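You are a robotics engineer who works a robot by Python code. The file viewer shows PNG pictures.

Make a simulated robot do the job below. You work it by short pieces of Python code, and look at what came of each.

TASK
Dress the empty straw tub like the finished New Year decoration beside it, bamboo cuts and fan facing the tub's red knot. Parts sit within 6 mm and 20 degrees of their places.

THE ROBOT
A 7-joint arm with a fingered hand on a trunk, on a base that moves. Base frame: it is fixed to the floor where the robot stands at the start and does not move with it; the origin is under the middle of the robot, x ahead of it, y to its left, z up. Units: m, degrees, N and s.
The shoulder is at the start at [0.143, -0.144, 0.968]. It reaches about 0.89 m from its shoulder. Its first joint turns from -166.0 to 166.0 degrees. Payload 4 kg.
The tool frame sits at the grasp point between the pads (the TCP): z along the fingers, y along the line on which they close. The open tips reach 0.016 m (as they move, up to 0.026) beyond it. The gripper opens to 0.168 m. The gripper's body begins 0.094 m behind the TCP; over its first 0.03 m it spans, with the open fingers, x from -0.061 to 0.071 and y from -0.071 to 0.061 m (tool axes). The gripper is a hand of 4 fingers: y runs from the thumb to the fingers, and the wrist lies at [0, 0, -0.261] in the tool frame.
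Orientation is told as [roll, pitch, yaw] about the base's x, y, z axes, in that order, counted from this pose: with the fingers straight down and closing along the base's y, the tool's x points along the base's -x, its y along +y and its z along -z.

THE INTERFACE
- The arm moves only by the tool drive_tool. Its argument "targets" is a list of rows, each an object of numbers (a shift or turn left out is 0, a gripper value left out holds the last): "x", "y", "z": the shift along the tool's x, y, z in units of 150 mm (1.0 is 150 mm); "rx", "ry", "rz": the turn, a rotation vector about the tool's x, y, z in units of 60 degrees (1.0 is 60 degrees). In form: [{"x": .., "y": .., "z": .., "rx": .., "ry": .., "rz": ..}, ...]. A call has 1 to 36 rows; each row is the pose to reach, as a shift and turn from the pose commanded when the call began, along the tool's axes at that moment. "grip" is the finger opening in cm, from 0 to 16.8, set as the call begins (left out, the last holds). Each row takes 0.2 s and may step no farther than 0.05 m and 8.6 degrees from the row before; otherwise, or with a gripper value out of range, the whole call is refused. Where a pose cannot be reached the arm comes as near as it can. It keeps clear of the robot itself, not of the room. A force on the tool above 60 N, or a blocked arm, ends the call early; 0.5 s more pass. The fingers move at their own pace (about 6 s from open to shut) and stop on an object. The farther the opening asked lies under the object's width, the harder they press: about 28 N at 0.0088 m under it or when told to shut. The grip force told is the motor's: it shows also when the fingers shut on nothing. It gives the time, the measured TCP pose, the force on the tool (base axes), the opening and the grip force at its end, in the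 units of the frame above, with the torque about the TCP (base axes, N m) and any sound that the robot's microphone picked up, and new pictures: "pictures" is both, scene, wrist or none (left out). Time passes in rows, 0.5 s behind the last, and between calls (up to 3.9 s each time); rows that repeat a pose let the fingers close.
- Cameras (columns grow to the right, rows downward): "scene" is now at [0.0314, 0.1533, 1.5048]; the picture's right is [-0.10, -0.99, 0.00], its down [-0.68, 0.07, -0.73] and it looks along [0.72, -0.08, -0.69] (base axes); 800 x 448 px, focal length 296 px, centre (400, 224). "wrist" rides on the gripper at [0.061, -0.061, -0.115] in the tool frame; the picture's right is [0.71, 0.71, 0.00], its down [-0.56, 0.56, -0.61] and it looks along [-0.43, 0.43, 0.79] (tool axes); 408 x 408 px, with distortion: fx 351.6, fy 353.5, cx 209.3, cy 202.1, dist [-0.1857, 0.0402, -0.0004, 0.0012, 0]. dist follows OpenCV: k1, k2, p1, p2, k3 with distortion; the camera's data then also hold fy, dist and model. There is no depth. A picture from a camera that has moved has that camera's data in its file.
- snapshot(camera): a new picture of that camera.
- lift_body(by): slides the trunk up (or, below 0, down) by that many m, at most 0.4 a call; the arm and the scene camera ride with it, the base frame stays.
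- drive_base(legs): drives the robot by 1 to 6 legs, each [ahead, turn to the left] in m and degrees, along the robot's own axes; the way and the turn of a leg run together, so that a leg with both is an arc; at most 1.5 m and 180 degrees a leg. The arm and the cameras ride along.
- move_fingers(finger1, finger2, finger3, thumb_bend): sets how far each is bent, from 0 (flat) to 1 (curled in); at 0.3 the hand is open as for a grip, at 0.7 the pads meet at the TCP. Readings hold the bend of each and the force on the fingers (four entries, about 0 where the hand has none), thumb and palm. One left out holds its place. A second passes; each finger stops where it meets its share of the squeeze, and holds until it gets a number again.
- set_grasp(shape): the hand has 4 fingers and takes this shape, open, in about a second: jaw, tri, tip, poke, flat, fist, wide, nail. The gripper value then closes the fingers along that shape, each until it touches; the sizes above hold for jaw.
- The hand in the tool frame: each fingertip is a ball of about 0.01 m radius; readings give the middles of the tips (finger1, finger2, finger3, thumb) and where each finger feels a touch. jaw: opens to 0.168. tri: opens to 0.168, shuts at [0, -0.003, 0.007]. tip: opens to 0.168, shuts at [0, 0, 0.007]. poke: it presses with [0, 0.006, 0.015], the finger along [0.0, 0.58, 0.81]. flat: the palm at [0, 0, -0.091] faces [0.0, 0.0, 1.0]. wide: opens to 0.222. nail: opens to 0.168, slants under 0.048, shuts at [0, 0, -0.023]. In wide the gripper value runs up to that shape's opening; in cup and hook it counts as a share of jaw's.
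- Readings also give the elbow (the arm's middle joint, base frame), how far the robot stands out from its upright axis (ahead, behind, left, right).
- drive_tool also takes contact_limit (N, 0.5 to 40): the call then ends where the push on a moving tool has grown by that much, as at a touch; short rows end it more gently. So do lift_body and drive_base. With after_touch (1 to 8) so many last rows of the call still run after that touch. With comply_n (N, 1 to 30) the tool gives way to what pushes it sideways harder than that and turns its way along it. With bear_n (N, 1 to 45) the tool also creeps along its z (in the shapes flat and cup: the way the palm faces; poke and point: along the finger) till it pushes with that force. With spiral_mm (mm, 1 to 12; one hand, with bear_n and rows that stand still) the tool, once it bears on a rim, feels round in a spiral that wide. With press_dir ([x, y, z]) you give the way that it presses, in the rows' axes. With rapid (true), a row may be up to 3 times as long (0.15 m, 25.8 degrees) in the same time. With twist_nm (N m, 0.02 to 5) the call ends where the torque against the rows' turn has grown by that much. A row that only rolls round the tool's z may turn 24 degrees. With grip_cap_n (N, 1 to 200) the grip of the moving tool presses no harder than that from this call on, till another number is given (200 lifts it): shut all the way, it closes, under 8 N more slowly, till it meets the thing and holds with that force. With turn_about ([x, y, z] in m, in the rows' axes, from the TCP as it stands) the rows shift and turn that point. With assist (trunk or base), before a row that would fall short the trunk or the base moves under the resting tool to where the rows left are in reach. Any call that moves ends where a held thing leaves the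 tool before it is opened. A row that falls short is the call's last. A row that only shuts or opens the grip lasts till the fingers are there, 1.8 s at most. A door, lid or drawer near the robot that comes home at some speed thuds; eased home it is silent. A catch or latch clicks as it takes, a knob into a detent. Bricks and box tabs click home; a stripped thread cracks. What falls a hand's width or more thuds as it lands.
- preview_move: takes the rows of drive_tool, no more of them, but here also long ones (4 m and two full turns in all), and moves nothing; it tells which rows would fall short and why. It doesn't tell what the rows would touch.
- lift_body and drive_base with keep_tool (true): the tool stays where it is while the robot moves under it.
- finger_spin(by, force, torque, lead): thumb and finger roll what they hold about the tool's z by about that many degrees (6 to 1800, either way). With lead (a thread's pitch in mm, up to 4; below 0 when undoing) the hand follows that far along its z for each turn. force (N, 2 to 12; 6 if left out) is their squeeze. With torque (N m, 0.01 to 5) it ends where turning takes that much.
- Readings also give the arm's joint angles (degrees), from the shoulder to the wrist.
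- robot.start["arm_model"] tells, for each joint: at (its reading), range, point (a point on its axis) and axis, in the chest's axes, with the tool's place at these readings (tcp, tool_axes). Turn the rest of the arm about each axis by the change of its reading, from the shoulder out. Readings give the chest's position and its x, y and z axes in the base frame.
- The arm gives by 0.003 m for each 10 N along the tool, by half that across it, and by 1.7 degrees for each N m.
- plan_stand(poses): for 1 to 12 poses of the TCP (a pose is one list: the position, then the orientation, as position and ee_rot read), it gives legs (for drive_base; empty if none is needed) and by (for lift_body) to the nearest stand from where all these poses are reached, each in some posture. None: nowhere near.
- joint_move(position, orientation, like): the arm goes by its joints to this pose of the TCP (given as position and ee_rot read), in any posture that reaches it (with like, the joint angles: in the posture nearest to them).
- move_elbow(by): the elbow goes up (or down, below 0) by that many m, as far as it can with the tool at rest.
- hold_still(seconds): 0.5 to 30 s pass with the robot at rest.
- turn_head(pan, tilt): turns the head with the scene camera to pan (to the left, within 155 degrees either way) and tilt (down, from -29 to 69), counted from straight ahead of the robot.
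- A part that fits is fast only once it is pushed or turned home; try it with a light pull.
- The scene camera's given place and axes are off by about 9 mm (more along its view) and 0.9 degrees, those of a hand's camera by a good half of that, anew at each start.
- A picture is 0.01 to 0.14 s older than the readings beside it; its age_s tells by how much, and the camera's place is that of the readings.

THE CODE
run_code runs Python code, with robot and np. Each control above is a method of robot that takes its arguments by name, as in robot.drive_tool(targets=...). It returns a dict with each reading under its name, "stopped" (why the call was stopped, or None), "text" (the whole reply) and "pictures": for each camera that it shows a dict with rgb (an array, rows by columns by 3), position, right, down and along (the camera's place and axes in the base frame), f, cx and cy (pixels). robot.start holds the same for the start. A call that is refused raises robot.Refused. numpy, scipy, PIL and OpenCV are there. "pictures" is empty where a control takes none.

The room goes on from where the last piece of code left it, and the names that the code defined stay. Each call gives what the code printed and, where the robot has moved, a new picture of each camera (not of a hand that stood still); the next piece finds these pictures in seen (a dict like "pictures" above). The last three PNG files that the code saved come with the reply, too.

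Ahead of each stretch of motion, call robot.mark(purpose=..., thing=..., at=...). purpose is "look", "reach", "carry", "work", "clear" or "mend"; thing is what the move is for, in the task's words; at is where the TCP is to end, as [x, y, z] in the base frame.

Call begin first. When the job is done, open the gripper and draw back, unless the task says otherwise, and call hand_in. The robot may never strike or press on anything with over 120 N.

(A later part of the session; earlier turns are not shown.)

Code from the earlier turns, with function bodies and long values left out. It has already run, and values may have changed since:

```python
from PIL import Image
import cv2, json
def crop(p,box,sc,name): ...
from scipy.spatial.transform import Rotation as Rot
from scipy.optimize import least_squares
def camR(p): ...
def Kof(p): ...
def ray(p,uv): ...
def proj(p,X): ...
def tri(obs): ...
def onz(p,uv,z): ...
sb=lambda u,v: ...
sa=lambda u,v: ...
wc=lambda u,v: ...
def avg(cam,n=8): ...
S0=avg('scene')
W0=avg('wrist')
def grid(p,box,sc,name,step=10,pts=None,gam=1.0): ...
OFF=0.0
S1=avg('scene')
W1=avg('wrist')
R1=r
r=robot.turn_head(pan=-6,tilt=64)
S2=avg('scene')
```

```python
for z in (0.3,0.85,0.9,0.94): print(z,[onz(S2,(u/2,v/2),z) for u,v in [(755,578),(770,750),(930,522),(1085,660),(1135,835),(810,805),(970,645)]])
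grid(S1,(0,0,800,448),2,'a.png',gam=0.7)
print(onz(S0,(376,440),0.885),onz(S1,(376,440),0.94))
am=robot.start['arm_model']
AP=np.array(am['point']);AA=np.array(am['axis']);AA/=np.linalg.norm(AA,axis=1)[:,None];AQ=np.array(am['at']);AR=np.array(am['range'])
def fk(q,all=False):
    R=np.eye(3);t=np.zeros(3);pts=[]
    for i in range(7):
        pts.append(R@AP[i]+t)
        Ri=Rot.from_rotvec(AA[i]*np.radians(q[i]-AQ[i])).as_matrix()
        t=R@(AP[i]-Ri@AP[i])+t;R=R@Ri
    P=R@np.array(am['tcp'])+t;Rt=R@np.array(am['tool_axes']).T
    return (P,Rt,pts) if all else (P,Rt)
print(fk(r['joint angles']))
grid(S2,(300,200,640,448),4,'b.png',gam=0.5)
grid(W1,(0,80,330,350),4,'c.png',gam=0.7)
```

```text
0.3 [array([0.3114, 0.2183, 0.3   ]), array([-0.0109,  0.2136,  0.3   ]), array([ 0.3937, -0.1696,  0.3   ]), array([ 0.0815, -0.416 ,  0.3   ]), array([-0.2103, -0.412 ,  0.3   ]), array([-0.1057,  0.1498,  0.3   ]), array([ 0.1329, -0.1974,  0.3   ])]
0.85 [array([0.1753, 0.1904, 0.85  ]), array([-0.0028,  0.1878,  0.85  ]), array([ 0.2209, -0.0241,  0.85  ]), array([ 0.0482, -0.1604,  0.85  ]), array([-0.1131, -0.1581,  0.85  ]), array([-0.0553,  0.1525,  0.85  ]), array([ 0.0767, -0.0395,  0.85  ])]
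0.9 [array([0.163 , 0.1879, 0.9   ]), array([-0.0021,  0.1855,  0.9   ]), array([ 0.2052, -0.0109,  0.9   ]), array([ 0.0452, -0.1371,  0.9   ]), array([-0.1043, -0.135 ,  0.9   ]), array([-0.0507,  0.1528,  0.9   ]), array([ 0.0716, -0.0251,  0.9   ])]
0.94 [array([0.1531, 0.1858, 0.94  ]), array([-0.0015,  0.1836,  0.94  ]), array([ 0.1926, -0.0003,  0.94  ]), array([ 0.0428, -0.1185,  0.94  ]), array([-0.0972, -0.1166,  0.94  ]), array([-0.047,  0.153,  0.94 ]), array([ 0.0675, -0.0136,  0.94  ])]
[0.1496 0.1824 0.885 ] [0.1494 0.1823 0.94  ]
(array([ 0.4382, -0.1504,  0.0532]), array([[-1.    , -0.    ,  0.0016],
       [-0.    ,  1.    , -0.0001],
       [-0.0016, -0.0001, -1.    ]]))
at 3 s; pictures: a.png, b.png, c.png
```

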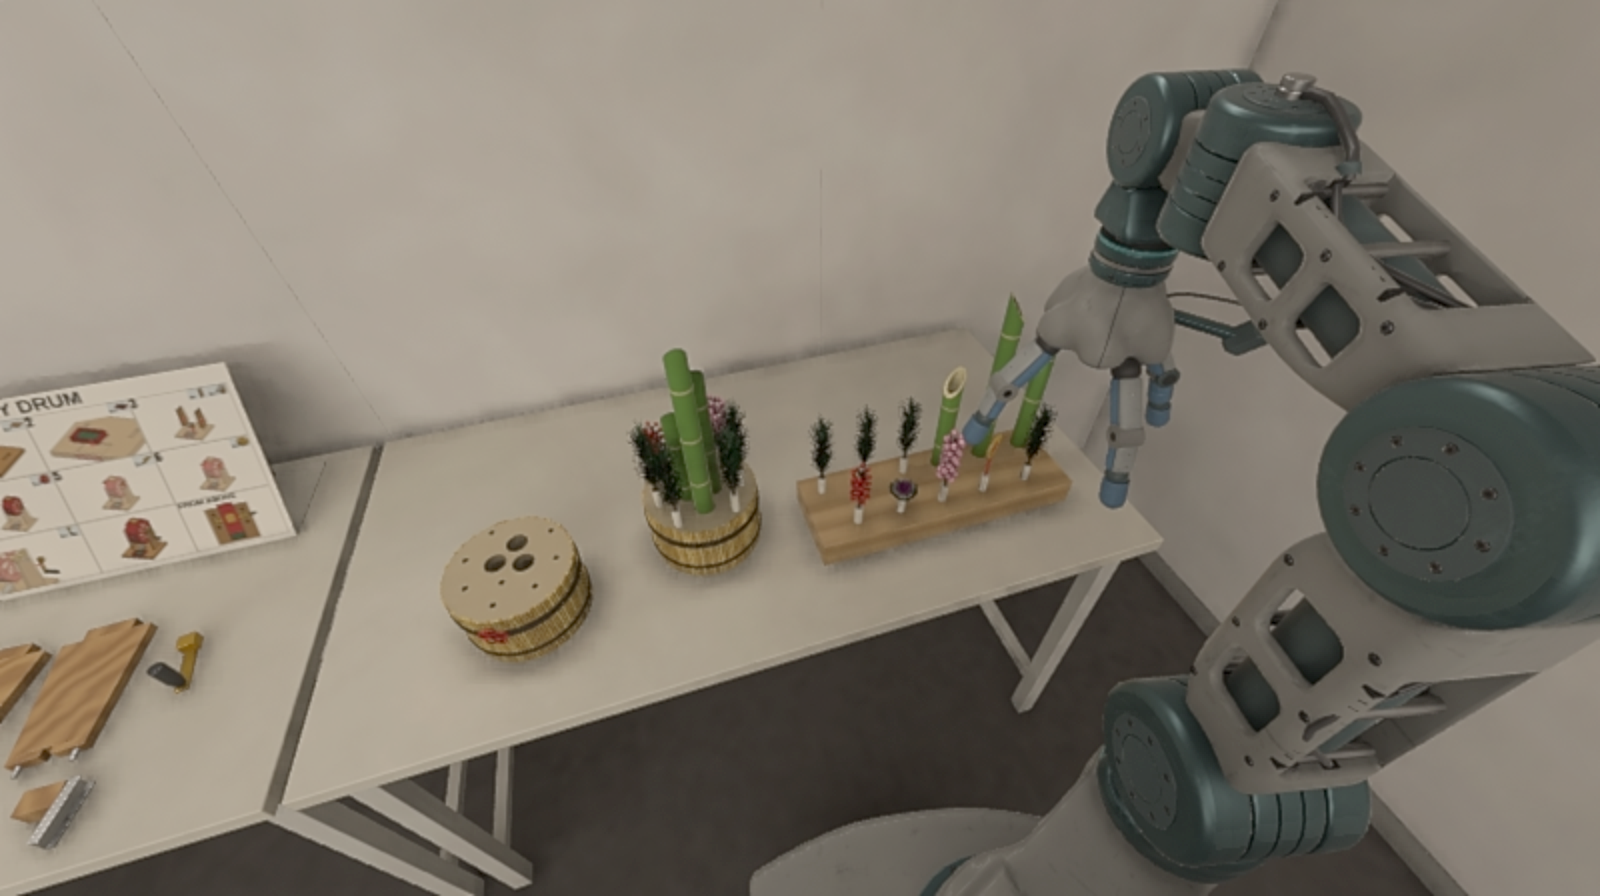

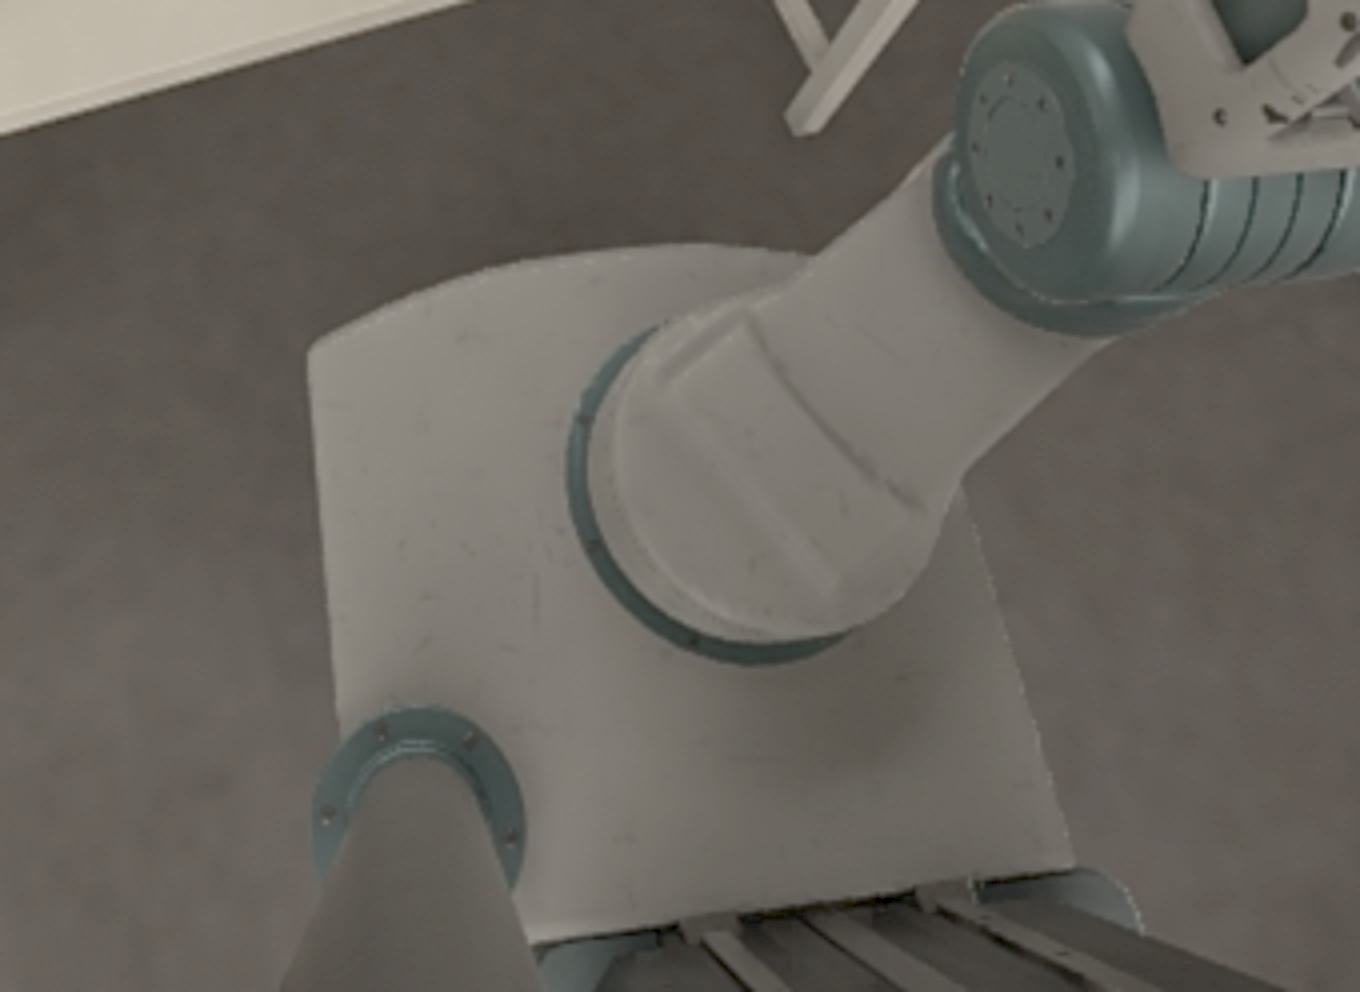

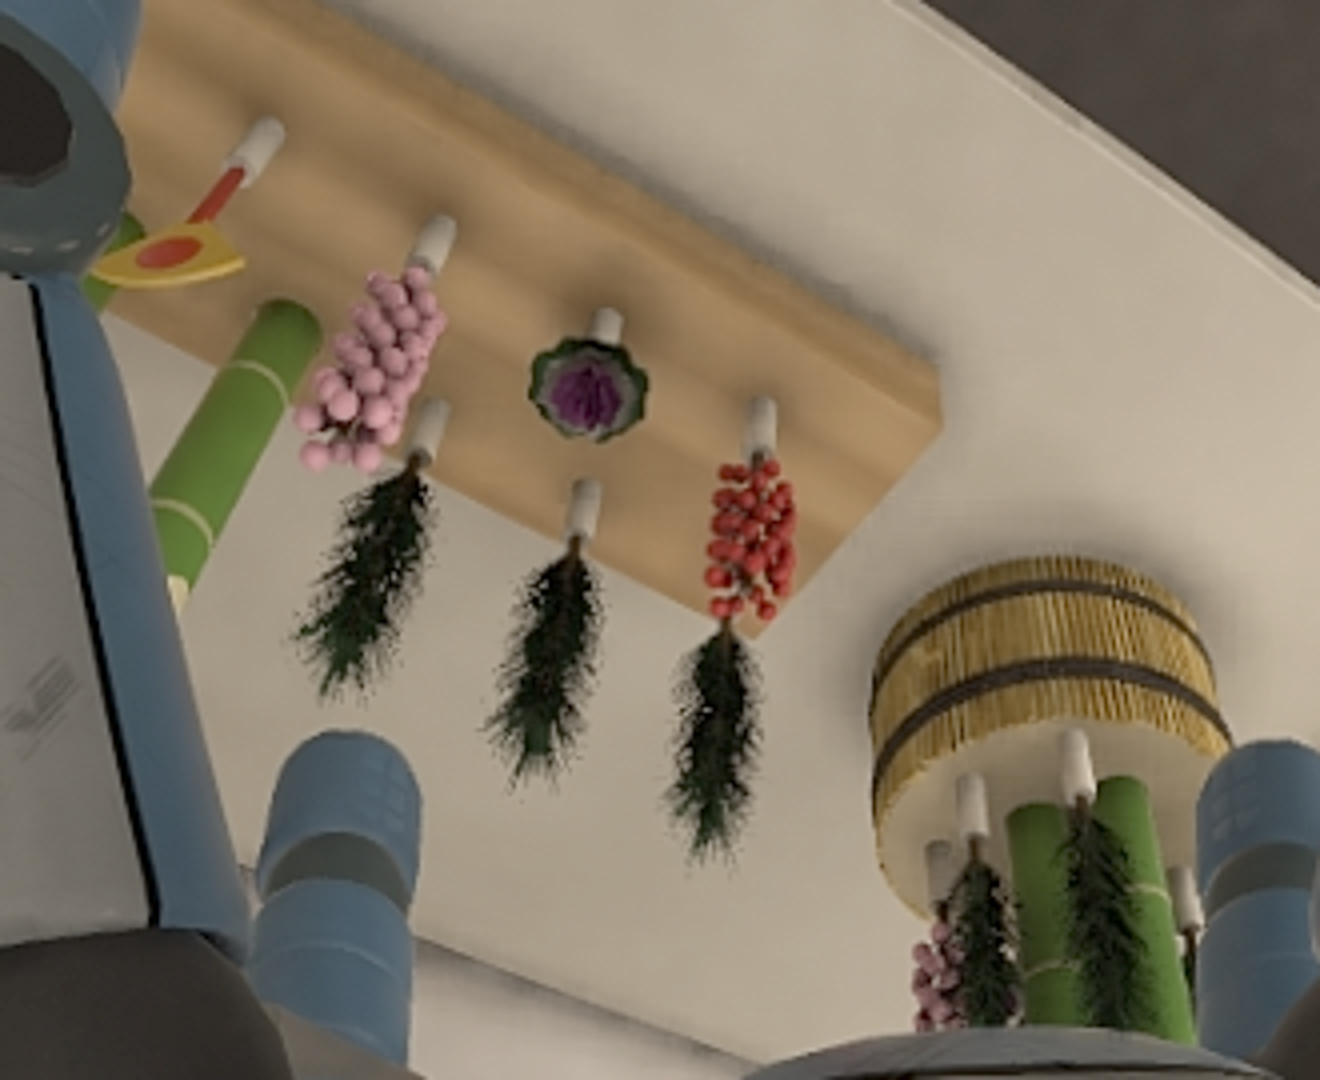

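```python
from PIL import ImageDraw
def view(p,box,sc,name,pts=None,gam=0.7,tick=10):
    rgb=p['rgb'] if isinstance(p,dict) else p
    x0,y0,x1,y1=[int(b) for b in box]
    im=np.array(Image.fromarray(rgb).crop((x0,y0,x1,y1)).resize(((x1-x0)*sc,(y1-y0)*sc),Image.BICUBIC))
    if gam!=1: im=(255*(im/255.)**gam).astype(np.uint8)
    im=Image.fromarray(im);d=ImageDraw.Draw(im)
    for x in range(-(-x0//tick)*tick,x1,tick):
        d.line([((x-x0)*sc,0),((x-x0)*sc,6)],fill=(255,255,0));d.text(((x-x0)*sc-8,7),str(x),fill=(255,255,0))
    for y in range(-(-y0//tick)*tick,y1,tick):
        d.line([(0,(y-y0)*sc),(6,(y-y0)*sc)],fill=(255,255,0));d.text((8,(y-y0)*sc-5),str(y),fill=(255,255,0))
    if pts is not None:
        for q in pts:
            u,v=(q[0]-x0)*sc,(q[1]-y0)*sc
            if abs(u)<1e4 and abs(v)<1e4: d.ellipse([u-1.5,v-1.5,u+1.5,v+1.5],fill=(0,255,255))
    if name: im.save(name)
    return im
view(S2,(390,0,590,170),6,'a.png')
view(S1,(390,140,600,290),6,'b.png')
```

```text
at 3 s; pictures: a.png, b.png
```

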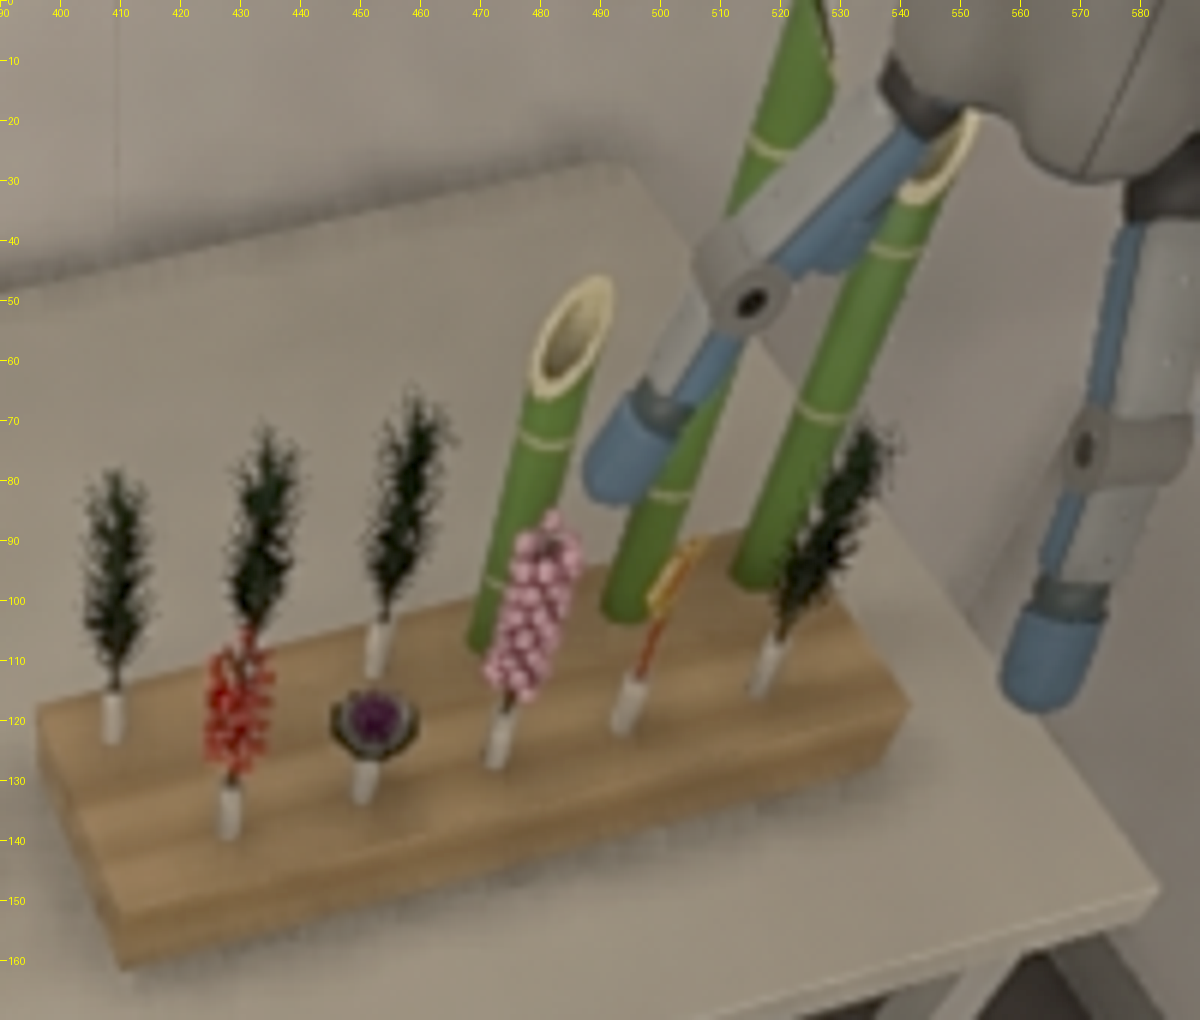

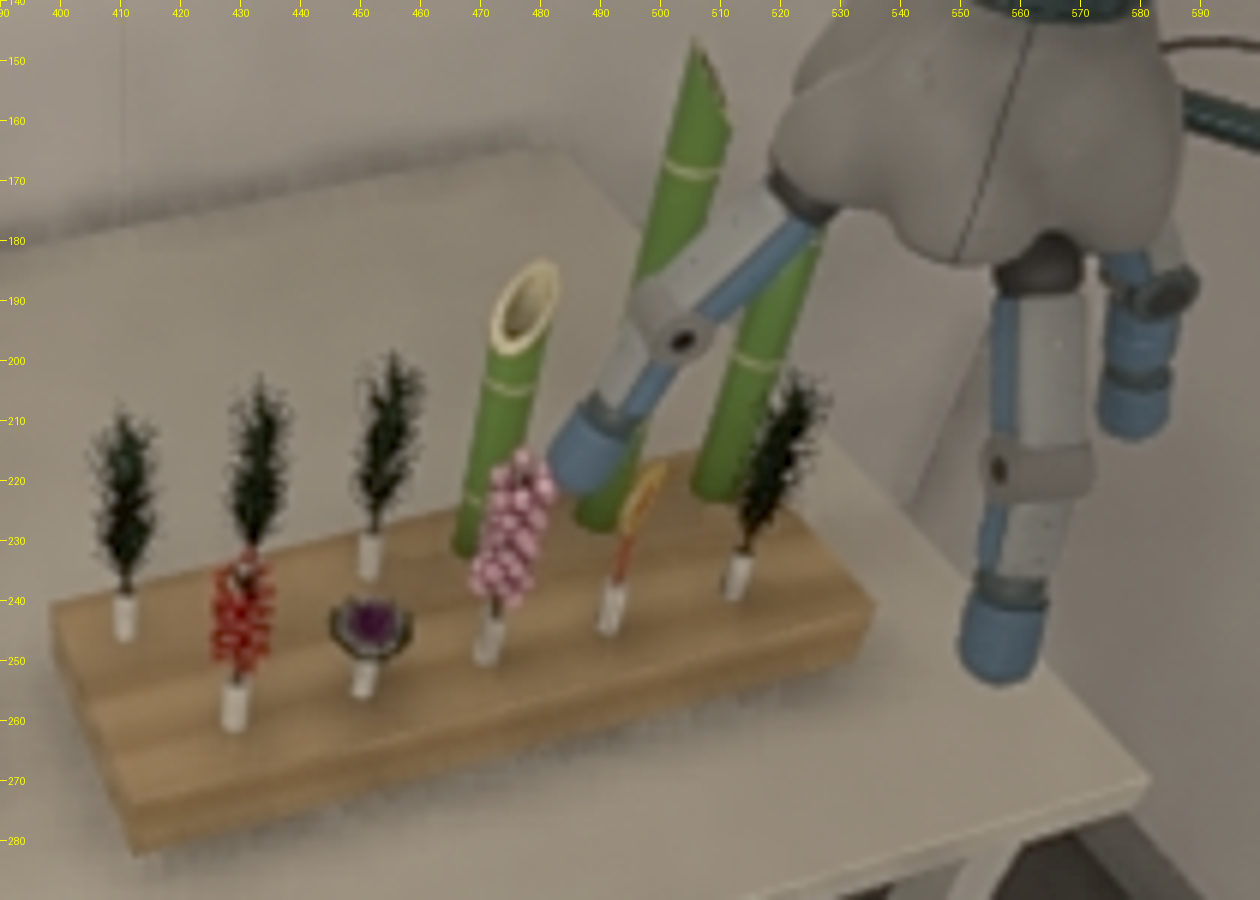

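```python
def blob(p,uv,rad=8,kind='white'):
    rgb=p['rgb'].astype(float);x0=int(uv[0])-rad;y0=int(uv[1])-rad
    sub=cv2.resize(rgb[y0:y0+2*rad+1,x0:x0+2*rad+1],None,fx=6,fy=6,interpolation=cv2.INTER_CUBIC)
    f=sub[...,2] if kind=='white' else -sub.mean(2)
    c=(int((uv[1]-y0)*6),int((uv[0]-x0)*6))
    w=f[c[0]-6:c[0]+7,c[1]-6:c[1]+7];k=np.unravel_index(w.argmax(),w.shape);c=(c[0]-6+k[0],c[1]-6+k[1])
    th=np.median(f)+(f[c]-np.median(f))*(0.33 if kind=='white' else 0.5)
    n,l=cv2.connectedComponents((f>th).astype(np.uint8));m=l==l[c]
    ys,xs=np.nonzero(m);return np.array([x0+(xs.mean()+.5)/6,y0+(ys.mean()+.5)/6]),m.sum()/36
PICS={'S0':S0,'S1':S1,'S2':S2,'W0':W0,'W1':W1}
OBS=[]
def add(pic,org,sc,d,auto=None,w=1):
    for n,uv in d.items():
        q=np.array(org)+np.array(uv)/sc
        if auto:
            q2,a=blob(PICS[pic],q,rad=8 if pic[0]=='S' else 14,kind=auto)
            if np.linalg.norm(q2-q)<1.3: q=q2
            else: print('far',pic,n,q,q2)
        OBS.append((pic,n,q,w))
add('S0',(385,115),6,dict(p1=(155,698),ber=(269,788),p3=(410,640),plum=(536,723),fan=(662,686),p4=(791,656)),'white')
add('S1',(390,140),6,dict(p1=(125,617),ber=(235,708),p3=(370,557),plum=(490,641),fan=(613,608),p4=(738,576)),'white')
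add('S2',(390,0),6,dict(p1=(113,719),ber=(230,813),p3=(377,650),plum=(500,742),fan=(628,706),p4=(767,668)),'white')
add('W0',(0,0),3,dict(ber=(566,624),p3=(297,625),plum=(298,478),fan=(152,403),p2=(423,686)),'white')
add('W1',(0,80),4,dict(ber=(761,425),p3=(427,430),plum=(433,244),fan=(256,151),p2=(583,508)),'white')
add('S1',(390,140),6,dict(rFL=(133,807),rFLb=(135,856),rBL=(51,604),rFR=(877,604),tFR=(1152,777)),w=.6)
add('S2',(390,0),6,dict(rFL=(121,914),rFLb=(122,970),rBL=(36,706),rFR=(912,705),tFR=(1162,886)),w=.6)
add('S0',(385,115),6,dict(rFL=(164,890),rFLb=(166,942),rBL=(78,690),rFR=(937,686)),w=.6)
add('W0',(0,0),3,dict(rFL=(714,622),rFLb=(710,568)),w=.6)
add('W1',(0,80),4,dict(rFL=(944,424),rFLb=(940,368),rBL=(757,638)),w=.6)
def Rof(r): return Rot.from_euler('xyz',r['ee_rot'],degrees=True).as_matrix()@np.diag([-1.,1,-1])
def tips(r): return np.array(r['position'])+np.array(r['fingertips'])@Rof(r).T
FIX=[] # (pic, X, uv, w)
T1=tips(R1)
for pic,org,d in [('S1',(390,140),{0:(999,647),1:(580,460),3:(1133,408)}),('S2',(390,0),{0:(1043,670),1:(618,470)})]:
    for i,uv in d.items(): FIX.append((pic,T1[i],np.array(org)+np.array(uv)/6,0.4))
T0=tips(robot.start)
FIX+= [('W0',T0[2],np.array([259,842])/3,0.25),('W0',T0[1],np.array([956,850])/3,0.25)]
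CAL={'S':np.zeros(6),'W':np.zeros(6)}
def cor(p,c=None):
    if c is None: c=CAL['W' if 'dist' in p else 'S']
    R=camR(p);q=dict(p);q['position']=np.array(p['position'])+R@c[:3]
    R=R@Rot.from_rotvec(c[3:]).as_matrix();q['right'],q['down'],q['along']=R.T;return q
LEVEL=[['p1','p2','p3','p4','ber','plum','fan'],['rFL','rBL','rFR'],['rFLb','tFR']]
VERT=[('rFL','rFLb')]
PT={}
def BA(verbose=True):
    names=sorted({o[1] for o in OBS});pics=sorted({o[0] for o in OBS}|{f[0] for f in FIX})
    X0=[]
    for n in names:
        ob=[(cor(PICS[o[0]]),o[2]) for o in OBS if o[1]==n]
        X0.append(PT[n] if n in PT else tri(ob)[0] if len(ob)>1 else onz(*ob[0],0.85))
    x0=np.r_[CAL['S'],CAL['W'],np.zeros(6*len(pics)),np.ravel(X0)];k0=12+6*len(pics)
    def res(x,rep=False):
        X=dict(zip(names,x[k0:].reshape(-1,3)));out=[]
        for i,pc in enumerate(pics):
            e=x[12+6*i:18+6*i];c=cor(PICS[pc],(x[:6] if pc[0]=='S' else x[6:12])+e)
            ob=[(X[o[1]],o[2],o[3],o[1]) for o in OBS if o[0]==pc]+[(f[1],f[2],f[3],'fix') for f in FIX if f[0]==pc]
            d=proj(c,[o[0] for o in ob])-np.array([o[1] for o in ob])
            if rep: print(pc,'e',np.round(e*1000,1),' '.join('%s(%.1f,%.1f)'%(o[3],*dd) for o,dd in zip(ob,d)))
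            out+=list((d*np.array([o[2] for o in ob])[:,None]/(0.3 if pc[0]=='S' else 0.5)).ravel())+list(e[:3]/0.0007)+list(e[3:]/0.001)
        out+=list(x[:3]/0.009)+list(x[3:6]/0.016)+list(x[6:9]/0.005)+list(x[9:12]/0.009)
        for L in LEVEL:
            z=np.array([X[n][2] for n in L if n in X]);out+=list((z-z.mean())/0.0004)
        for a,b in VERT: out+=list((X[a]-X[b])[:2]/0.0005)
        return np.array(out)
    s=least_squares(res,x0,x_scale=0.01,loss='soft_l1',f_scale=2)
    CAL['S']=s.x[:6];CAL['W']=s.x[6:12];PT.update(zip(names,s.x[k0:].reshape(-1,3)))
    sd=np.sqrt(np.diag(np.linalg.pinv(s.jac.T@s.jac)))
    if verbose:
        res(s.x,True);print(CAL,sd[:12])
        for i,n in enumerate(names): print(n,PT[n],sd[k0+3*i:k0+3*i+3])
BA()
zt=PT['tFR'][2]
print([onz(cor(S2),(u/2,v/2),zt) for u,v in [(335,532),(1166,296),(985,54),(342,198)]])
print([onz(cor(S2),(u/2,v/2),0.9) for u,v in [(755,578),(770,750),(930,522),(1085,660),(1135,835),(810,805),(970,645)]])
```

```text
far S0 p1 [410.8333 231.3333] [408.0083 228.157 ]
far S0 p3 [453.3333 221.6667] [450.5361 217.7115]
far S1 plum [471.6667 246.8333] [472.6103 244.8315]
far S2 p3 [452.8333 108.3333] [451.175  104.1582]
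far W0 ber [188.6667 208.    ] [190.6039 208.3482]
far W0 p3 [ 99.     208.3333] [100.4464 207.8988]
far W0 plum [ 99.3333 159.3333] [100.5836 159.8053]
far W0 p2 [141.     228.6667] [142.6657 232.2274]
far W1 ber [190.25 186.25] [191.0055 187.5157]
far W1 p3 [106.75 187.5 ] [108.2368 187.8242]
far W1 plum [108.25 141.  ] [108.3532 143.6145]
far W1 p2 [145.75 207.  ] [147.2792 208.3172]
S0 e [ 0.1  0.2 -0.1 -0.3  0.2  0.2] p1(-0.1,0.1) ber(0.3,-0.0) p3(0.0,-0.6) plum(-0.0,0.1) fan(-0.2,0.5) p4(0.1,-0.1) rFL(0.1,-0.1) rFLb(-0.2,0.4) rBL(0.0,-0.3) rFR(0.1,0.2)
S1 e [0.2 0.1 0.  0.3 0.4 0.1] p1(-0.1,-0.1) ber(0.1,-0.0) p3(0.2,-0.1) plum(0.2,-0.0) fan(-0.3,-0.0) p4(-0.1,-0.3) rFL(0.2,-0.1) rFLb(-0.2,0.1) rBL(-0.1,0.3) rFR(0.1,0.4) tFR(0.0,0.3) fix(-0.3,0.3) fix(0.5,0.3) fix(-0.1,0.3)
S2 e [-0.2 -0.2  0.1  0.  -0.6 -0.3] p1(0.2,-0.0) ber(-0.3,-0.1) p3(0.1,-0.2) plum(-0.2,0.3) fan(0.0,-0.0) p4(-0.0,0.4) rFL(0.3,0.2) rFLb(0.1,-0.1) rBL(-0.0,0.2) rFR(-0.2,-0.6) tFR(-0.0,-0.3) fix(-0.4,-0.3) fix(0.5,-0.3)
W0 e [ 0.1 -0.3  0.1  0.4  0.2 -0.1] ber(0.1,-0.4) p3(0.4,-0.2) plum(-0.2,0.3) fan(-0.2,0.1) p2(-0.0,-0.2) rFL(0.2,-0.3) rFLb(-0.3,0.8) fix(0.3,0.3) fix(-0.2,-0.3)
W1 e [-0.1  0.3 -0.2 -0.4 -0.1  0. ] ber(0.1,0.3) p3(0.5,0.0) plum(-0.2,-0.1) fan(-0.4,-0.3) p2(0.0,0.2) rFL(0.2,0.5) rFLb(-0.4,-0.0) rBL(-0.2,0.0)
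{'S': array([ 0.0077,  0.0108,  0.014 , -0.0109, -0.0182,  0.0203]), 'W': array([ 0.0019,  0.0004, -0.0031,  0.002 ,  0.0037, -0.005 ])} [0.0029 0.0029 0.003  0.0047 0.0048 0.0034 0.0019 0.0017 0.002  0.0055 0.0071 0.0045]
ber [0.632  0.0071 0.7986] [0.0036 0.0021 0.0042]
fan [ 0.6755 -0.2144  0.7988] [0.0041 0.0025 0.0043]
p1 [0.7036 0.0576 0.7987] [0.0043 0.0024 0.0043]
p2 [ 0.7188 -0.0177  0.7987] [0.0045 0.0024 0.0043]
p3 [ 0.733  -0.0906  0.7985] [0.0045 0.0022 0.0043]
p4 [ 0.6909 -0.2941  0.7987] [0.0043 0.0029 0.0043]
plum [ 0.66   -0.1414  0.7987] [0.0038 0.0021 0.0043]
rBL [0.7312 0.0969 0.7846] [0.0048 0.0027 0.0044]
rFL [0.5841 0.0683 0.7846] [0.0035 0.0022 0.0044]
rFLb [0.584  0.0682 0.7395] [0.0035 0.0023 0.0048]
rFR [ 0.6692 -0.3706  0.7846] [0.0047 0.0038 0.0044]
tFR [ 0.5651 -0.4932  0.7395] [0.0043 0.0048 0.0049]
[array([0.3221, 0.7789, 0.7395]), array([ 0.5625, -0.4913,  0.7395]), array([ 1.2202, -0.3608,  0.7395]), array([0.9857, 0.9102, 0.7395])]
[array([0.1497, 0.1942, 0.9   ]), array([-0.0109,  0.1936,  0.9   ]), array([0.1871, 0.002 , 0.9   ]), array([ 0.0316, -0.1173,  0.9   ]), array([-0.1123, -0.1143,  0.9   ]), array([-0.0585,  0.1623,  0.9   ]), array([ 0.0582, -0.0106,  0.9   ])]
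at 3 s; pictures: none, as the robot has not moved
```

```python
robot.mark(purpose='reach',thing='parts on the rack',at=[0.718,-0.039,1.155])
r=robot.drive_base(legs=[[0.262,10.8]]); print(r['text'])
S3=avg('scene');W3=avg('wrist');R3=r;PICS.update(S3=S3,W3=W3)
view(S3,(0,0,800,448),2,'a.png',tick=50)
view(W3,(0,0,408,408),3,'b.png',tick=20)
```

```text
time: 4.5
position: [0.7139, -0.0433, 1.1548]
ee_rot: [0.1, 0.0, 10.7]
wrist_force: [0.5, 0.3, -0.2]
wrist_torque: [-0.05, -0.04, 0.02]
finger_gap: 0.1678
gripper_force: 0.0
shape: jaw
bend: [0.3, 0.3, 0.3, 0.3]
finger forces: [0.0, 0.0, 0.0, 0.1, 0.0, 0.0]
fingertips: [[0.093, 0.0004, 0.007], [0.0004, 0.093, 0.0066], [-0.0936, 0.0001, 0.0075], [-0.0004, -0.0928, 0.0071]]
joint angles: [59.7, -58.2, -5.6, 93.0, -0.1, 92.7, -91.4]
elbow: [0.4351, -0.0894, 1.3698]
trunk travel left (down, up): [-0.586, 0.004]
robot x, y, heading: [0.2564, 0.0246, 10.7]
stands out: [0.543, 0.255, 0.267, 0.267]
chest position: [0.2559, 0.0247, 1.101]
chest axes: [[0.9825, 0.1861, 0.0004], [-0.1861, 0.9825, -0.0001], [-0.0004, 0.0001, 1.0]]
head pan, tilt: [-6.0, 64.1]
at 4 s; pictures: scene, wrist, a.png, b.png
```

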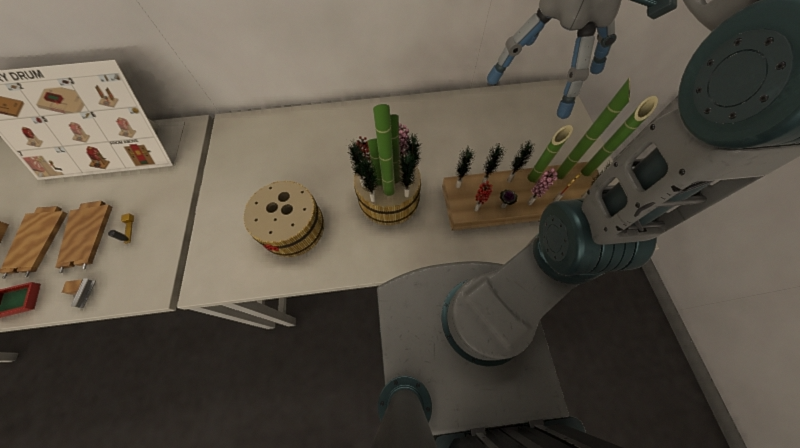

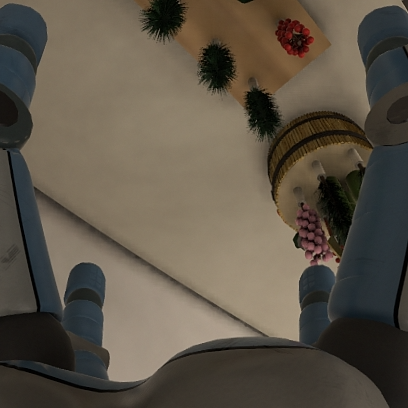

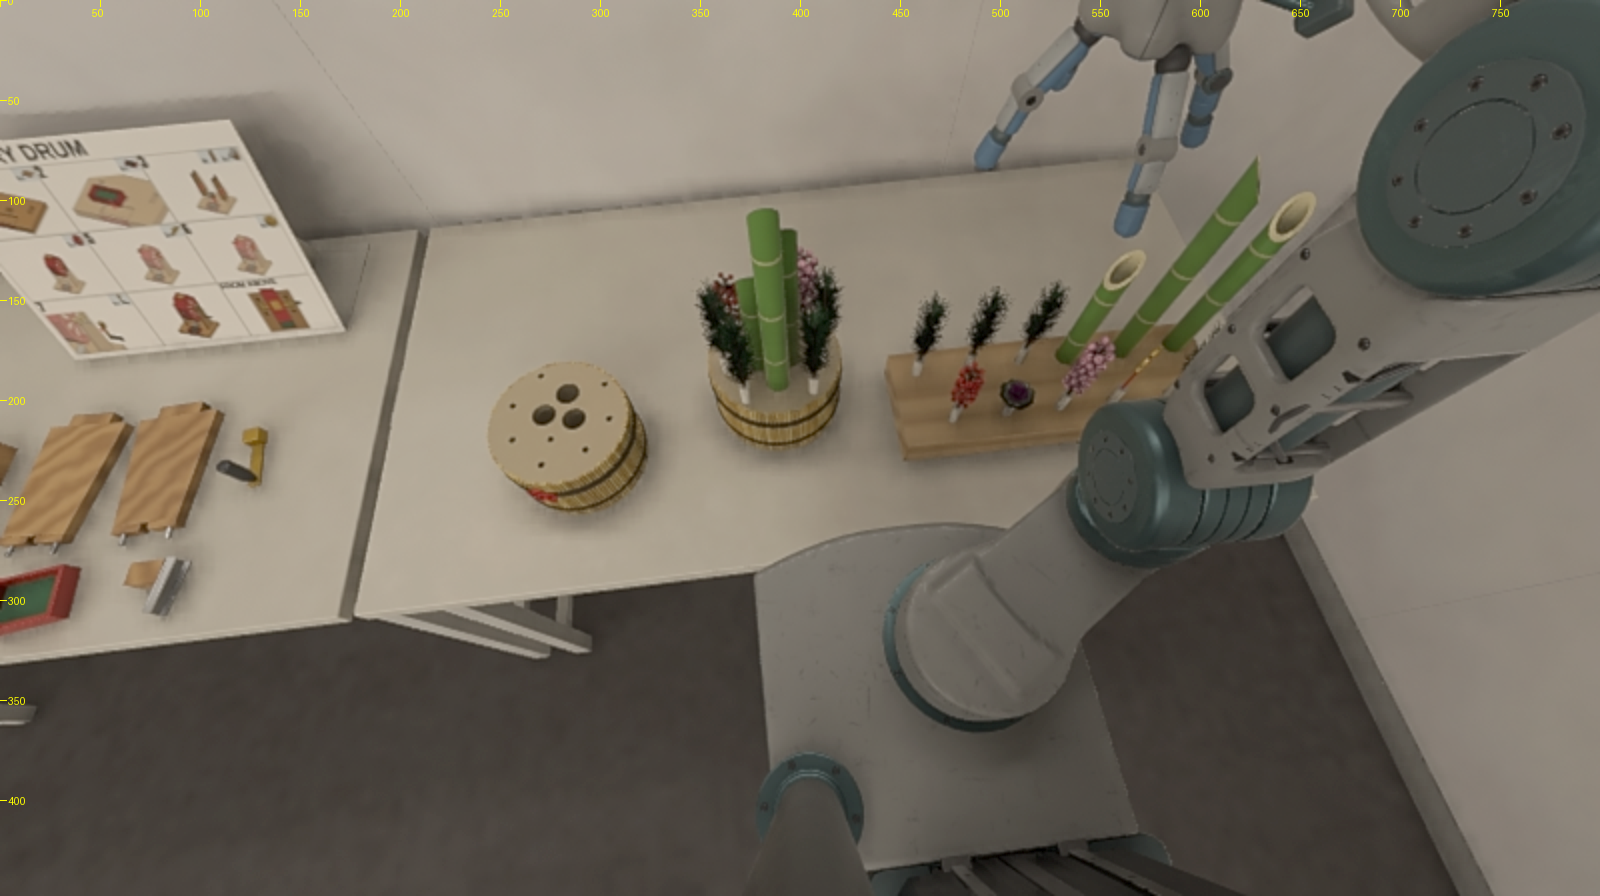

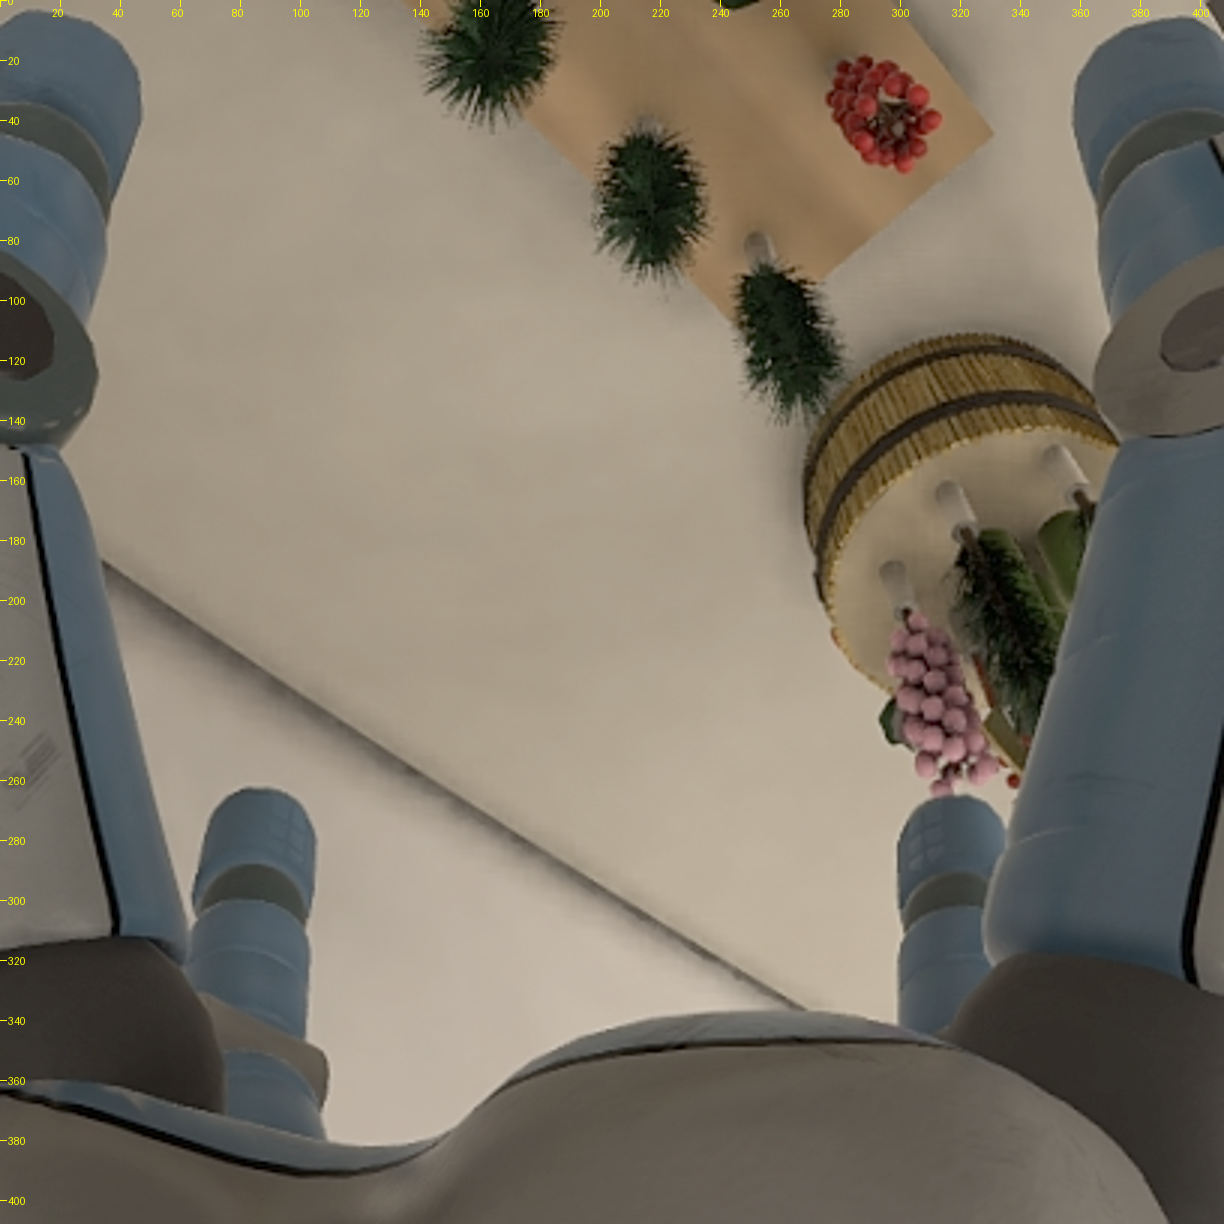

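```python
view(S3,(235,95,435,265),7,'a.png')
view(S3,(435,70,670,240),6,'b.png')
view(W3,(255,100,385,280),7,'c.png')
```

```text
at 4 s; pictures: a.png, b.png, c.png
```

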